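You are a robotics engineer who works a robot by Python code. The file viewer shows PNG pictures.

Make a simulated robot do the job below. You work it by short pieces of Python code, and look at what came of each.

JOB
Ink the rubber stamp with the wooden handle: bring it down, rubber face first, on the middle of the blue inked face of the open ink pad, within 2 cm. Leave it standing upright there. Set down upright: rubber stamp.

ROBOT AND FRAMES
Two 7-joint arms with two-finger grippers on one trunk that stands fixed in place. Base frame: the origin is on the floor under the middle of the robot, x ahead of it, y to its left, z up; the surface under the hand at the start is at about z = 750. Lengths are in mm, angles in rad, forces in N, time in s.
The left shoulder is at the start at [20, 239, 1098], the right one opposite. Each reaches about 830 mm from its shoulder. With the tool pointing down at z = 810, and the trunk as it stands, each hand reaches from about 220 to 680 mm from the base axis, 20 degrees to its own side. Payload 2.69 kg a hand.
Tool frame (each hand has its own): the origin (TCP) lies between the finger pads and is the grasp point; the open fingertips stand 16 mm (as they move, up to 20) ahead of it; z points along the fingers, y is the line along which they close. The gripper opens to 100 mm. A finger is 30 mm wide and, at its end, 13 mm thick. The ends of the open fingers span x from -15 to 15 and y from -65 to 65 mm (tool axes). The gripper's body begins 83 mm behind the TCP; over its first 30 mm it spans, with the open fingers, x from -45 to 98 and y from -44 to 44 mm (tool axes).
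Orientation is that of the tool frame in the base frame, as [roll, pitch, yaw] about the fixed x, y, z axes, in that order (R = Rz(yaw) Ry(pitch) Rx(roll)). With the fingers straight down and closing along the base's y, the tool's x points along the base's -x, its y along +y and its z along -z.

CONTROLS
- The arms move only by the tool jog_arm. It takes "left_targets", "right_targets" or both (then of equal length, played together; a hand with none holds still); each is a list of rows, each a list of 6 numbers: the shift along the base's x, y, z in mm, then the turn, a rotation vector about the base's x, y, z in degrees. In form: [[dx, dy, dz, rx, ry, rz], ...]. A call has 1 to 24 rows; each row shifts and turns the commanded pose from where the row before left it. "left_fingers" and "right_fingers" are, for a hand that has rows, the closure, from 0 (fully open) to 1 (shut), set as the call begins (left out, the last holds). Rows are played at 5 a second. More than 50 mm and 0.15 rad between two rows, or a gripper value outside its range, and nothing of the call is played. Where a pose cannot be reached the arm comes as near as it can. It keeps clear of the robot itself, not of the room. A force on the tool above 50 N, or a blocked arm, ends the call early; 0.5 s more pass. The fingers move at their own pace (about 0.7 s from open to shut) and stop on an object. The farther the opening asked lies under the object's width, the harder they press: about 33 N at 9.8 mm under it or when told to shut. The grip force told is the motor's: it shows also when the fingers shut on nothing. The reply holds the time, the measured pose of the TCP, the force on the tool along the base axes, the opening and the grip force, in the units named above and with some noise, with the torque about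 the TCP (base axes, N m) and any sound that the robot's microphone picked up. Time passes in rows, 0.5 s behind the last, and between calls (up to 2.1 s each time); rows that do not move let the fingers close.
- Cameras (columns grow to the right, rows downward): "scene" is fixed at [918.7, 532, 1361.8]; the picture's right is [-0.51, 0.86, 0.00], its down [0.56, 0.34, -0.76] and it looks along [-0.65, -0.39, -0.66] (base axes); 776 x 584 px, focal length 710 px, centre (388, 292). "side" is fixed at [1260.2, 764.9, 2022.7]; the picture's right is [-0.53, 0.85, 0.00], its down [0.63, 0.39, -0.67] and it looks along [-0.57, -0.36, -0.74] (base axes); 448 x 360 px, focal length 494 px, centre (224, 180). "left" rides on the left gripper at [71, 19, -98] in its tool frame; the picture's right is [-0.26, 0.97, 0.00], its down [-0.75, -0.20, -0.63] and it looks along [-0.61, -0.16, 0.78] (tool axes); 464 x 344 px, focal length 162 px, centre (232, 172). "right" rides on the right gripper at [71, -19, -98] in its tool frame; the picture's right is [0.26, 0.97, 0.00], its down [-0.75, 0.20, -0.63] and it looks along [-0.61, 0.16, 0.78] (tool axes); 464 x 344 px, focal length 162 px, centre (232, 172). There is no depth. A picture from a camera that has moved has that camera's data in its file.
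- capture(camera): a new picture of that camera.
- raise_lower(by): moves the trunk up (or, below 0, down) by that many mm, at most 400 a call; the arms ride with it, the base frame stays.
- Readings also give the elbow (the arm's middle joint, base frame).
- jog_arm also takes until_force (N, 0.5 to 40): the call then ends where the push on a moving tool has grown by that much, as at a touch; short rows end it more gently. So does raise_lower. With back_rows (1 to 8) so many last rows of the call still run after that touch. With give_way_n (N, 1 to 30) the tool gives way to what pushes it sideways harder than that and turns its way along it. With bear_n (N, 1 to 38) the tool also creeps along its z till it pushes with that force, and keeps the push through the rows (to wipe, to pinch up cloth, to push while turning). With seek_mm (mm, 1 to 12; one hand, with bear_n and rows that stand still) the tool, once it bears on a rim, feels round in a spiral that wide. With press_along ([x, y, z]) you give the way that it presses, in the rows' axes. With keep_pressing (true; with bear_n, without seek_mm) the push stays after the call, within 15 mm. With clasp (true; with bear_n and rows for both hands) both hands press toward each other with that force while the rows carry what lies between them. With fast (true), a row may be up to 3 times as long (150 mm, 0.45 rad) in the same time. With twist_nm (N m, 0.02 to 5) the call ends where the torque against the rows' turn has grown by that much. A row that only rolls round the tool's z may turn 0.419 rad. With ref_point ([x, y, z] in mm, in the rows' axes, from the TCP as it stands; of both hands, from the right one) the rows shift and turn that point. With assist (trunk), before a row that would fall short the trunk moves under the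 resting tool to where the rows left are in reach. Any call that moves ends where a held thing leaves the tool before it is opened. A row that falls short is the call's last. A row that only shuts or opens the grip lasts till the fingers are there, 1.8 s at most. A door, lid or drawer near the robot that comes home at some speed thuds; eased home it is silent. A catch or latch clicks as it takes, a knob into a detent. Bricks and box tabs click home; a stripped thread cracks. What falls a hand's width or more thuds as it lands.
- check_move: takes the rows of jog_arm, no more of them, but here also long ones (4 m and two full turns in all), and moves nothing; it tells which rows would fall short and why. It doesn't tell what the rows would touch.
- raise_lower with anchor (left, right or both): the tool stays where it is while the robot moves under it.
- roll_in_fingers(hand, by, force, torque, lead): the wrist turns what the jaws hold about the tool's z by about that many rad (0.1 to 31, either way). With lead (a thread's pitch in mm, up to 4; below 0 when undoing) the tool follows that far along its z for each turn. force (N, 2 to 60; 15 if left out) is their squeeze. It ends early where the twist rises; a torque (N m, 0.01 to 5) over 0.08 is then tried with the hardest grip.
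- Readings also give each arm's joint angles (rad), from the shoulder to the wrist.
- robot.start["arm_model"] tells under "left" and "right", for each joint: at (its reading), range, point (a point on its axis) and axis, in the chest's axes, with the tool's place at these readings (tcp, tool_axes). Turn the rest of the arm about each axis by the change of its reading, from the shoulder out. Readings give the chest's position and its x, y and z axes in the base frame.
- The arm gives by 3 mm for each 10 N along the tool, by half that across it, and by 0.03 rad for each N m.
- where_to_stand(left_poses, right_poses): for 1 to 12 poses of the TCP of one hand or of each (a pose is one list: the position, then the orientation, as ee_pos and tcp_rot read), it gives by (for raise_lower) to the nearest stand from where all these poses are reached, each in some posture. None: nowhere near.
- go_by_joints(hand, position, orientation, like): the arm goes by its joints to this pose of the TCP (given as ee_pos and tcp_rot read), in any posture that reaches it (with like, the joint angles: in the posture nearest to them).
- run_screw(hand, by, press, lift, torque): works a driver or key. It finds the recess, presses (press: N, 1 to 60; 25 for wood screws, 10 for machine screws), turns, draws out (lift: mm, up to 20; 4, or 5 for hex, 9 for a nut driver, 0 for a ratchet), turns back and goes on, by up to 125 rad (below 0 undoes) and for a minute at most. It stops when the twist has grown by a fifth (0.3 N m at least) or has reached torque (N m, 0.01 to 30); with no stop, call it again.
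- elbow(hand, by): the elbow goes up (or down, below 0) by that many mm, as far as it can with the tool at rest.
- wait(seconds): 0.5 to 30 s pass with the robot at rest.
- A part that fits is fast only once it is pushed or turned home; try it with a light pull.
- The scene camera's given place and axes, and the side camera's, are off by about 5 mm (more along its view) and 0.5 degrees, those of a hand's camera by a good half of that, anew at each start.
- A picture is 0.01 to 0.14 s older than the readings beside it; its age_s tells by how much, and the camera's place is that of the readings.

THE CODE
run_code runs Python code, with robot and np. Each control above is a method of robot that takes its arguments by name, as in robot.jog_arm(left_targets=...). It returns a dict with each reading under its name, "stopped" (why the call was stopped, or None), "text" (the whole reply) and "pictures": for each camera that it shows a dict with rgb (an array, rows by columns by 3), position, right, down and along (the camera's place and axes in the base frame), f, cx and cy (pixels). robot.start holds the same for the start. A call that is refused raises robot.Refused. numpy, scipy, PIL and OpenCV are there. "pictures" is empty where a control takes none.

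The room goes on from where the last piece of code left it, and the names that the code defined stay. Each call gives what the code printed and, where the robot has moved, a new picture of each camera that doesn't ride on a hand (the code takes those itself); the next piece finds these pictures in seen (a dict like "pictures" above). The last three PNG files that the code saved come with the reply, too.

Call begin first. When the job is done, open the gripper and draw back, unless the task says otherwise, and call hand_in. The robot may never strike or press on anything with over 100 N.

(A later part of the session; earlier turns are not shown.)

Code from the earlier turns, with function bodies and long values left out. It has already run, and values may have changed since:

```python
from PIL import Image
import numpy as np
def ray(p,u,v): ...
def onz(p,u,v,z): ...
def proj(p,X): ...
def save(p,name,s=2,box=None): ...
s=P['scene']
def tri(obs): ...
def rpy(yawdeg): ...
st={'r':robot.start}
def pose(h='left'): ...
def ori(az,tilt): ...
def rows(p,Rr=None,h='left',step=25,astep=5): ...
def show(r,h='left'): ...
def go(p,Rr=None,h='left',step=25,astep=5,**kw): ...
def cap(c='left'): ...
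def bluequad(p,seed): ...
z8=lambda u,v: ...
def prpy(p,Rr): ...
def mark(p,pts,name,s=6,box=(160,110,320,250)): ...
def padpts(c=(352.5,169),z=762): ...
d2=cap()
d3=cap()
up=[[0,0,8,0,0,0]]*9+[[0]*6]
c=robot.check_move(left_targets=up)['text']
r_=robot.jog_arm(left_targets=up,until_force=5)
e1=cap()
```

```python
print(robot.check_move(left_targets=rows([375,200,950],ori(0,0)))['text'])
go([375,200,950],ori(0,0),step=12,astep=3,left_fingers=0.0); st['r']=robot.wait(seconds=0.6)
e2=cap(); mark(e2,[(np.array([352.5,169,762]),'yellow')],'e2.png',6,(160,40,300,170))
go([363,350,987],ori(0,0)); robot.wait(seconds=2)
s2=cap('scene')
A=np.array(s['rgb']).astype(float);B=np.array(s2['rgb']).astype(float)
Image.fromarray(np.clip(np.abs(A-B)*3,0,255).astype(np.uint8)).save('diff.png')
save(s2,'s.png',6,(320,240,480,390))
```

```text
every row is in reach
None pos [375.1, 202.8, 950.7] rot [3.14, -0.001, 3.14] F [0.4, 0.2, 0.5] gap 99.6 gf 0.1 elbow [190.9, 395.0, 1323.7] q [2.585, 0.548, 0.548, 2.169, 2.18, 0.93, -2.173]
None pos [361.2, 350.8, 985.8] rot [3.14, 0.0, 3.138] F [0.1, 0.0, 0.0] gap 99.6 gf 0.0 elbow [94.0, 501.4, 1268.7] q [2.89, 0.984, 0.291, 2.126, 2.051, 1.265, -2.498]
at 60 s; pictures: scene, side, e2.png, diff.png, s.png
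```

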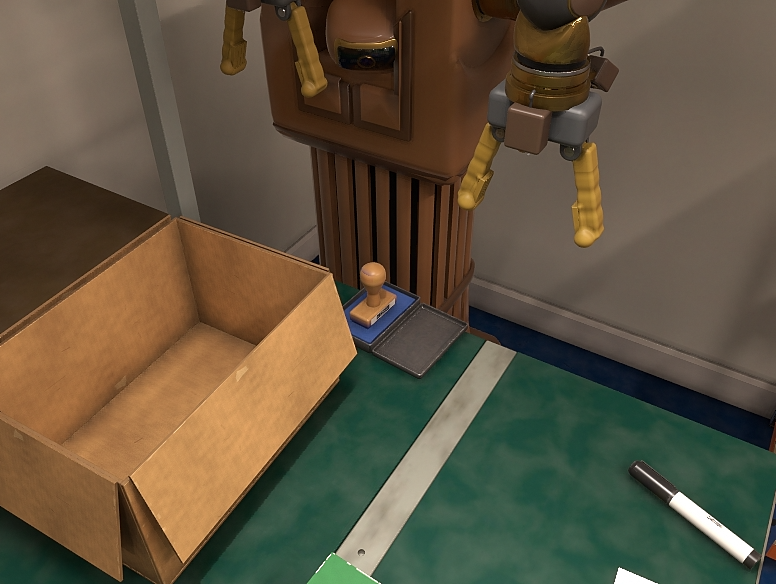

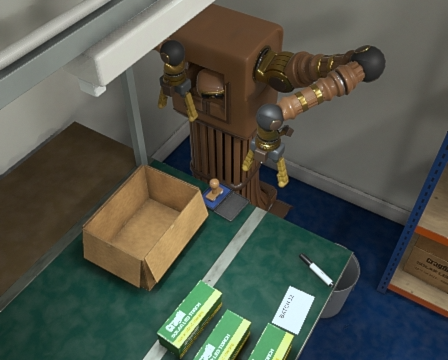

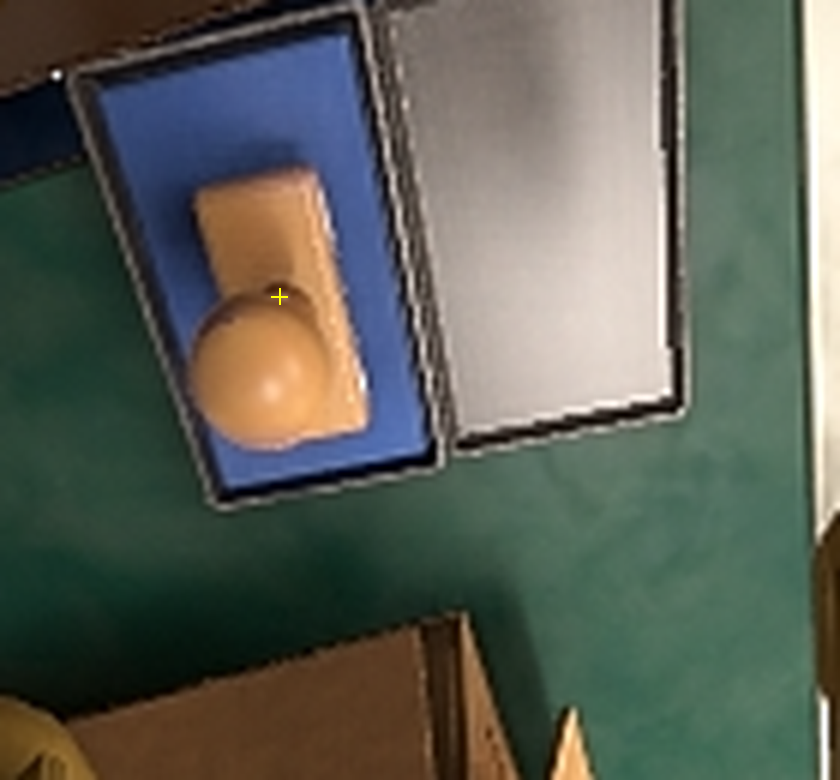

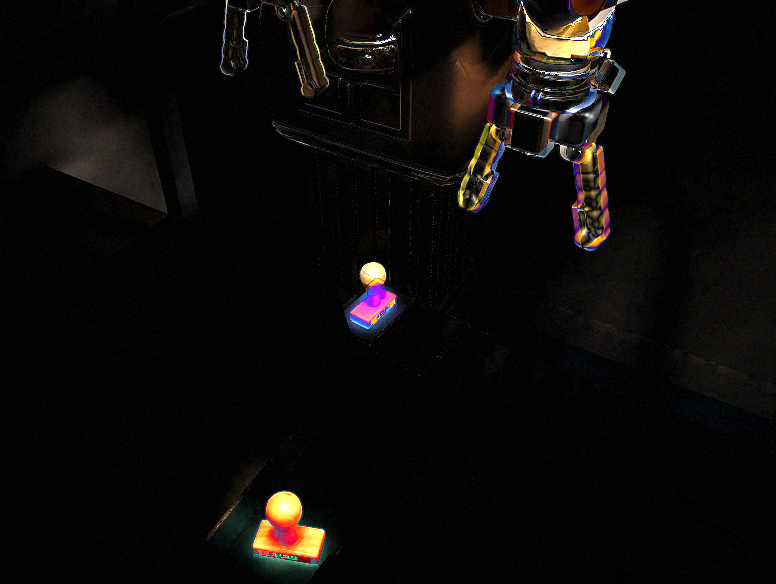

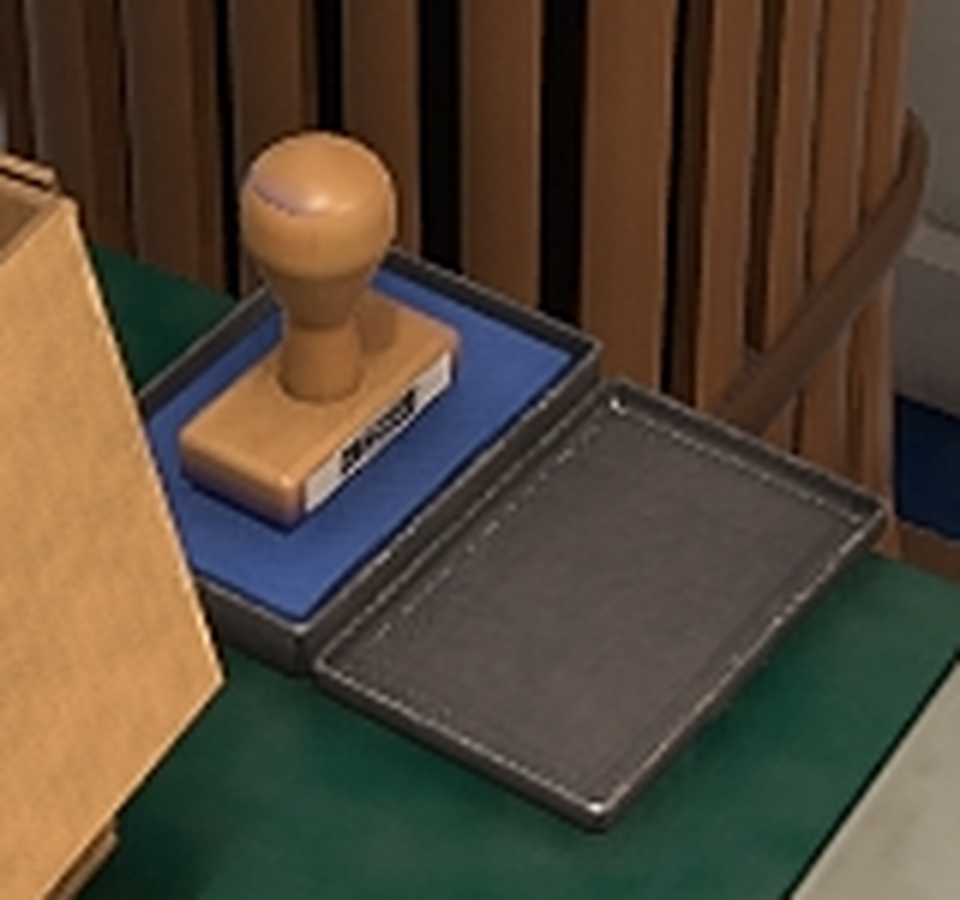

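```python
f=lambda u,v:(160+u/6,40+v/6)
pc=np.mean([onz(e2,*f(*q),763) for q in [(98,93),(350,33),(428,452),(224,487)]],0)
sc=np.mean([onz(e2,*f(*q),779) for q in [(197,195),(368,428)]],0)
kn,e=tri([(e2,*f(260,372)),(e1,120+425/4,415/4)])
print(pc,sc,kn,e,np.linalg.norm((pc-sc)[:2]),np.linalg.norm((pc-kn)[:2]))
```

```text
[351.1 169.7 763. ] [355.4 172.6 779. ] [355.3 171.  826.1] [array([-0.5,  0.6]), array([ 0.8, -0.6])] 5.1542269279607345 4.416091172488134
at 60 s; pictures: none, as the robot has not moved
```

Request:
hand_in()

```text
Handed in.
```

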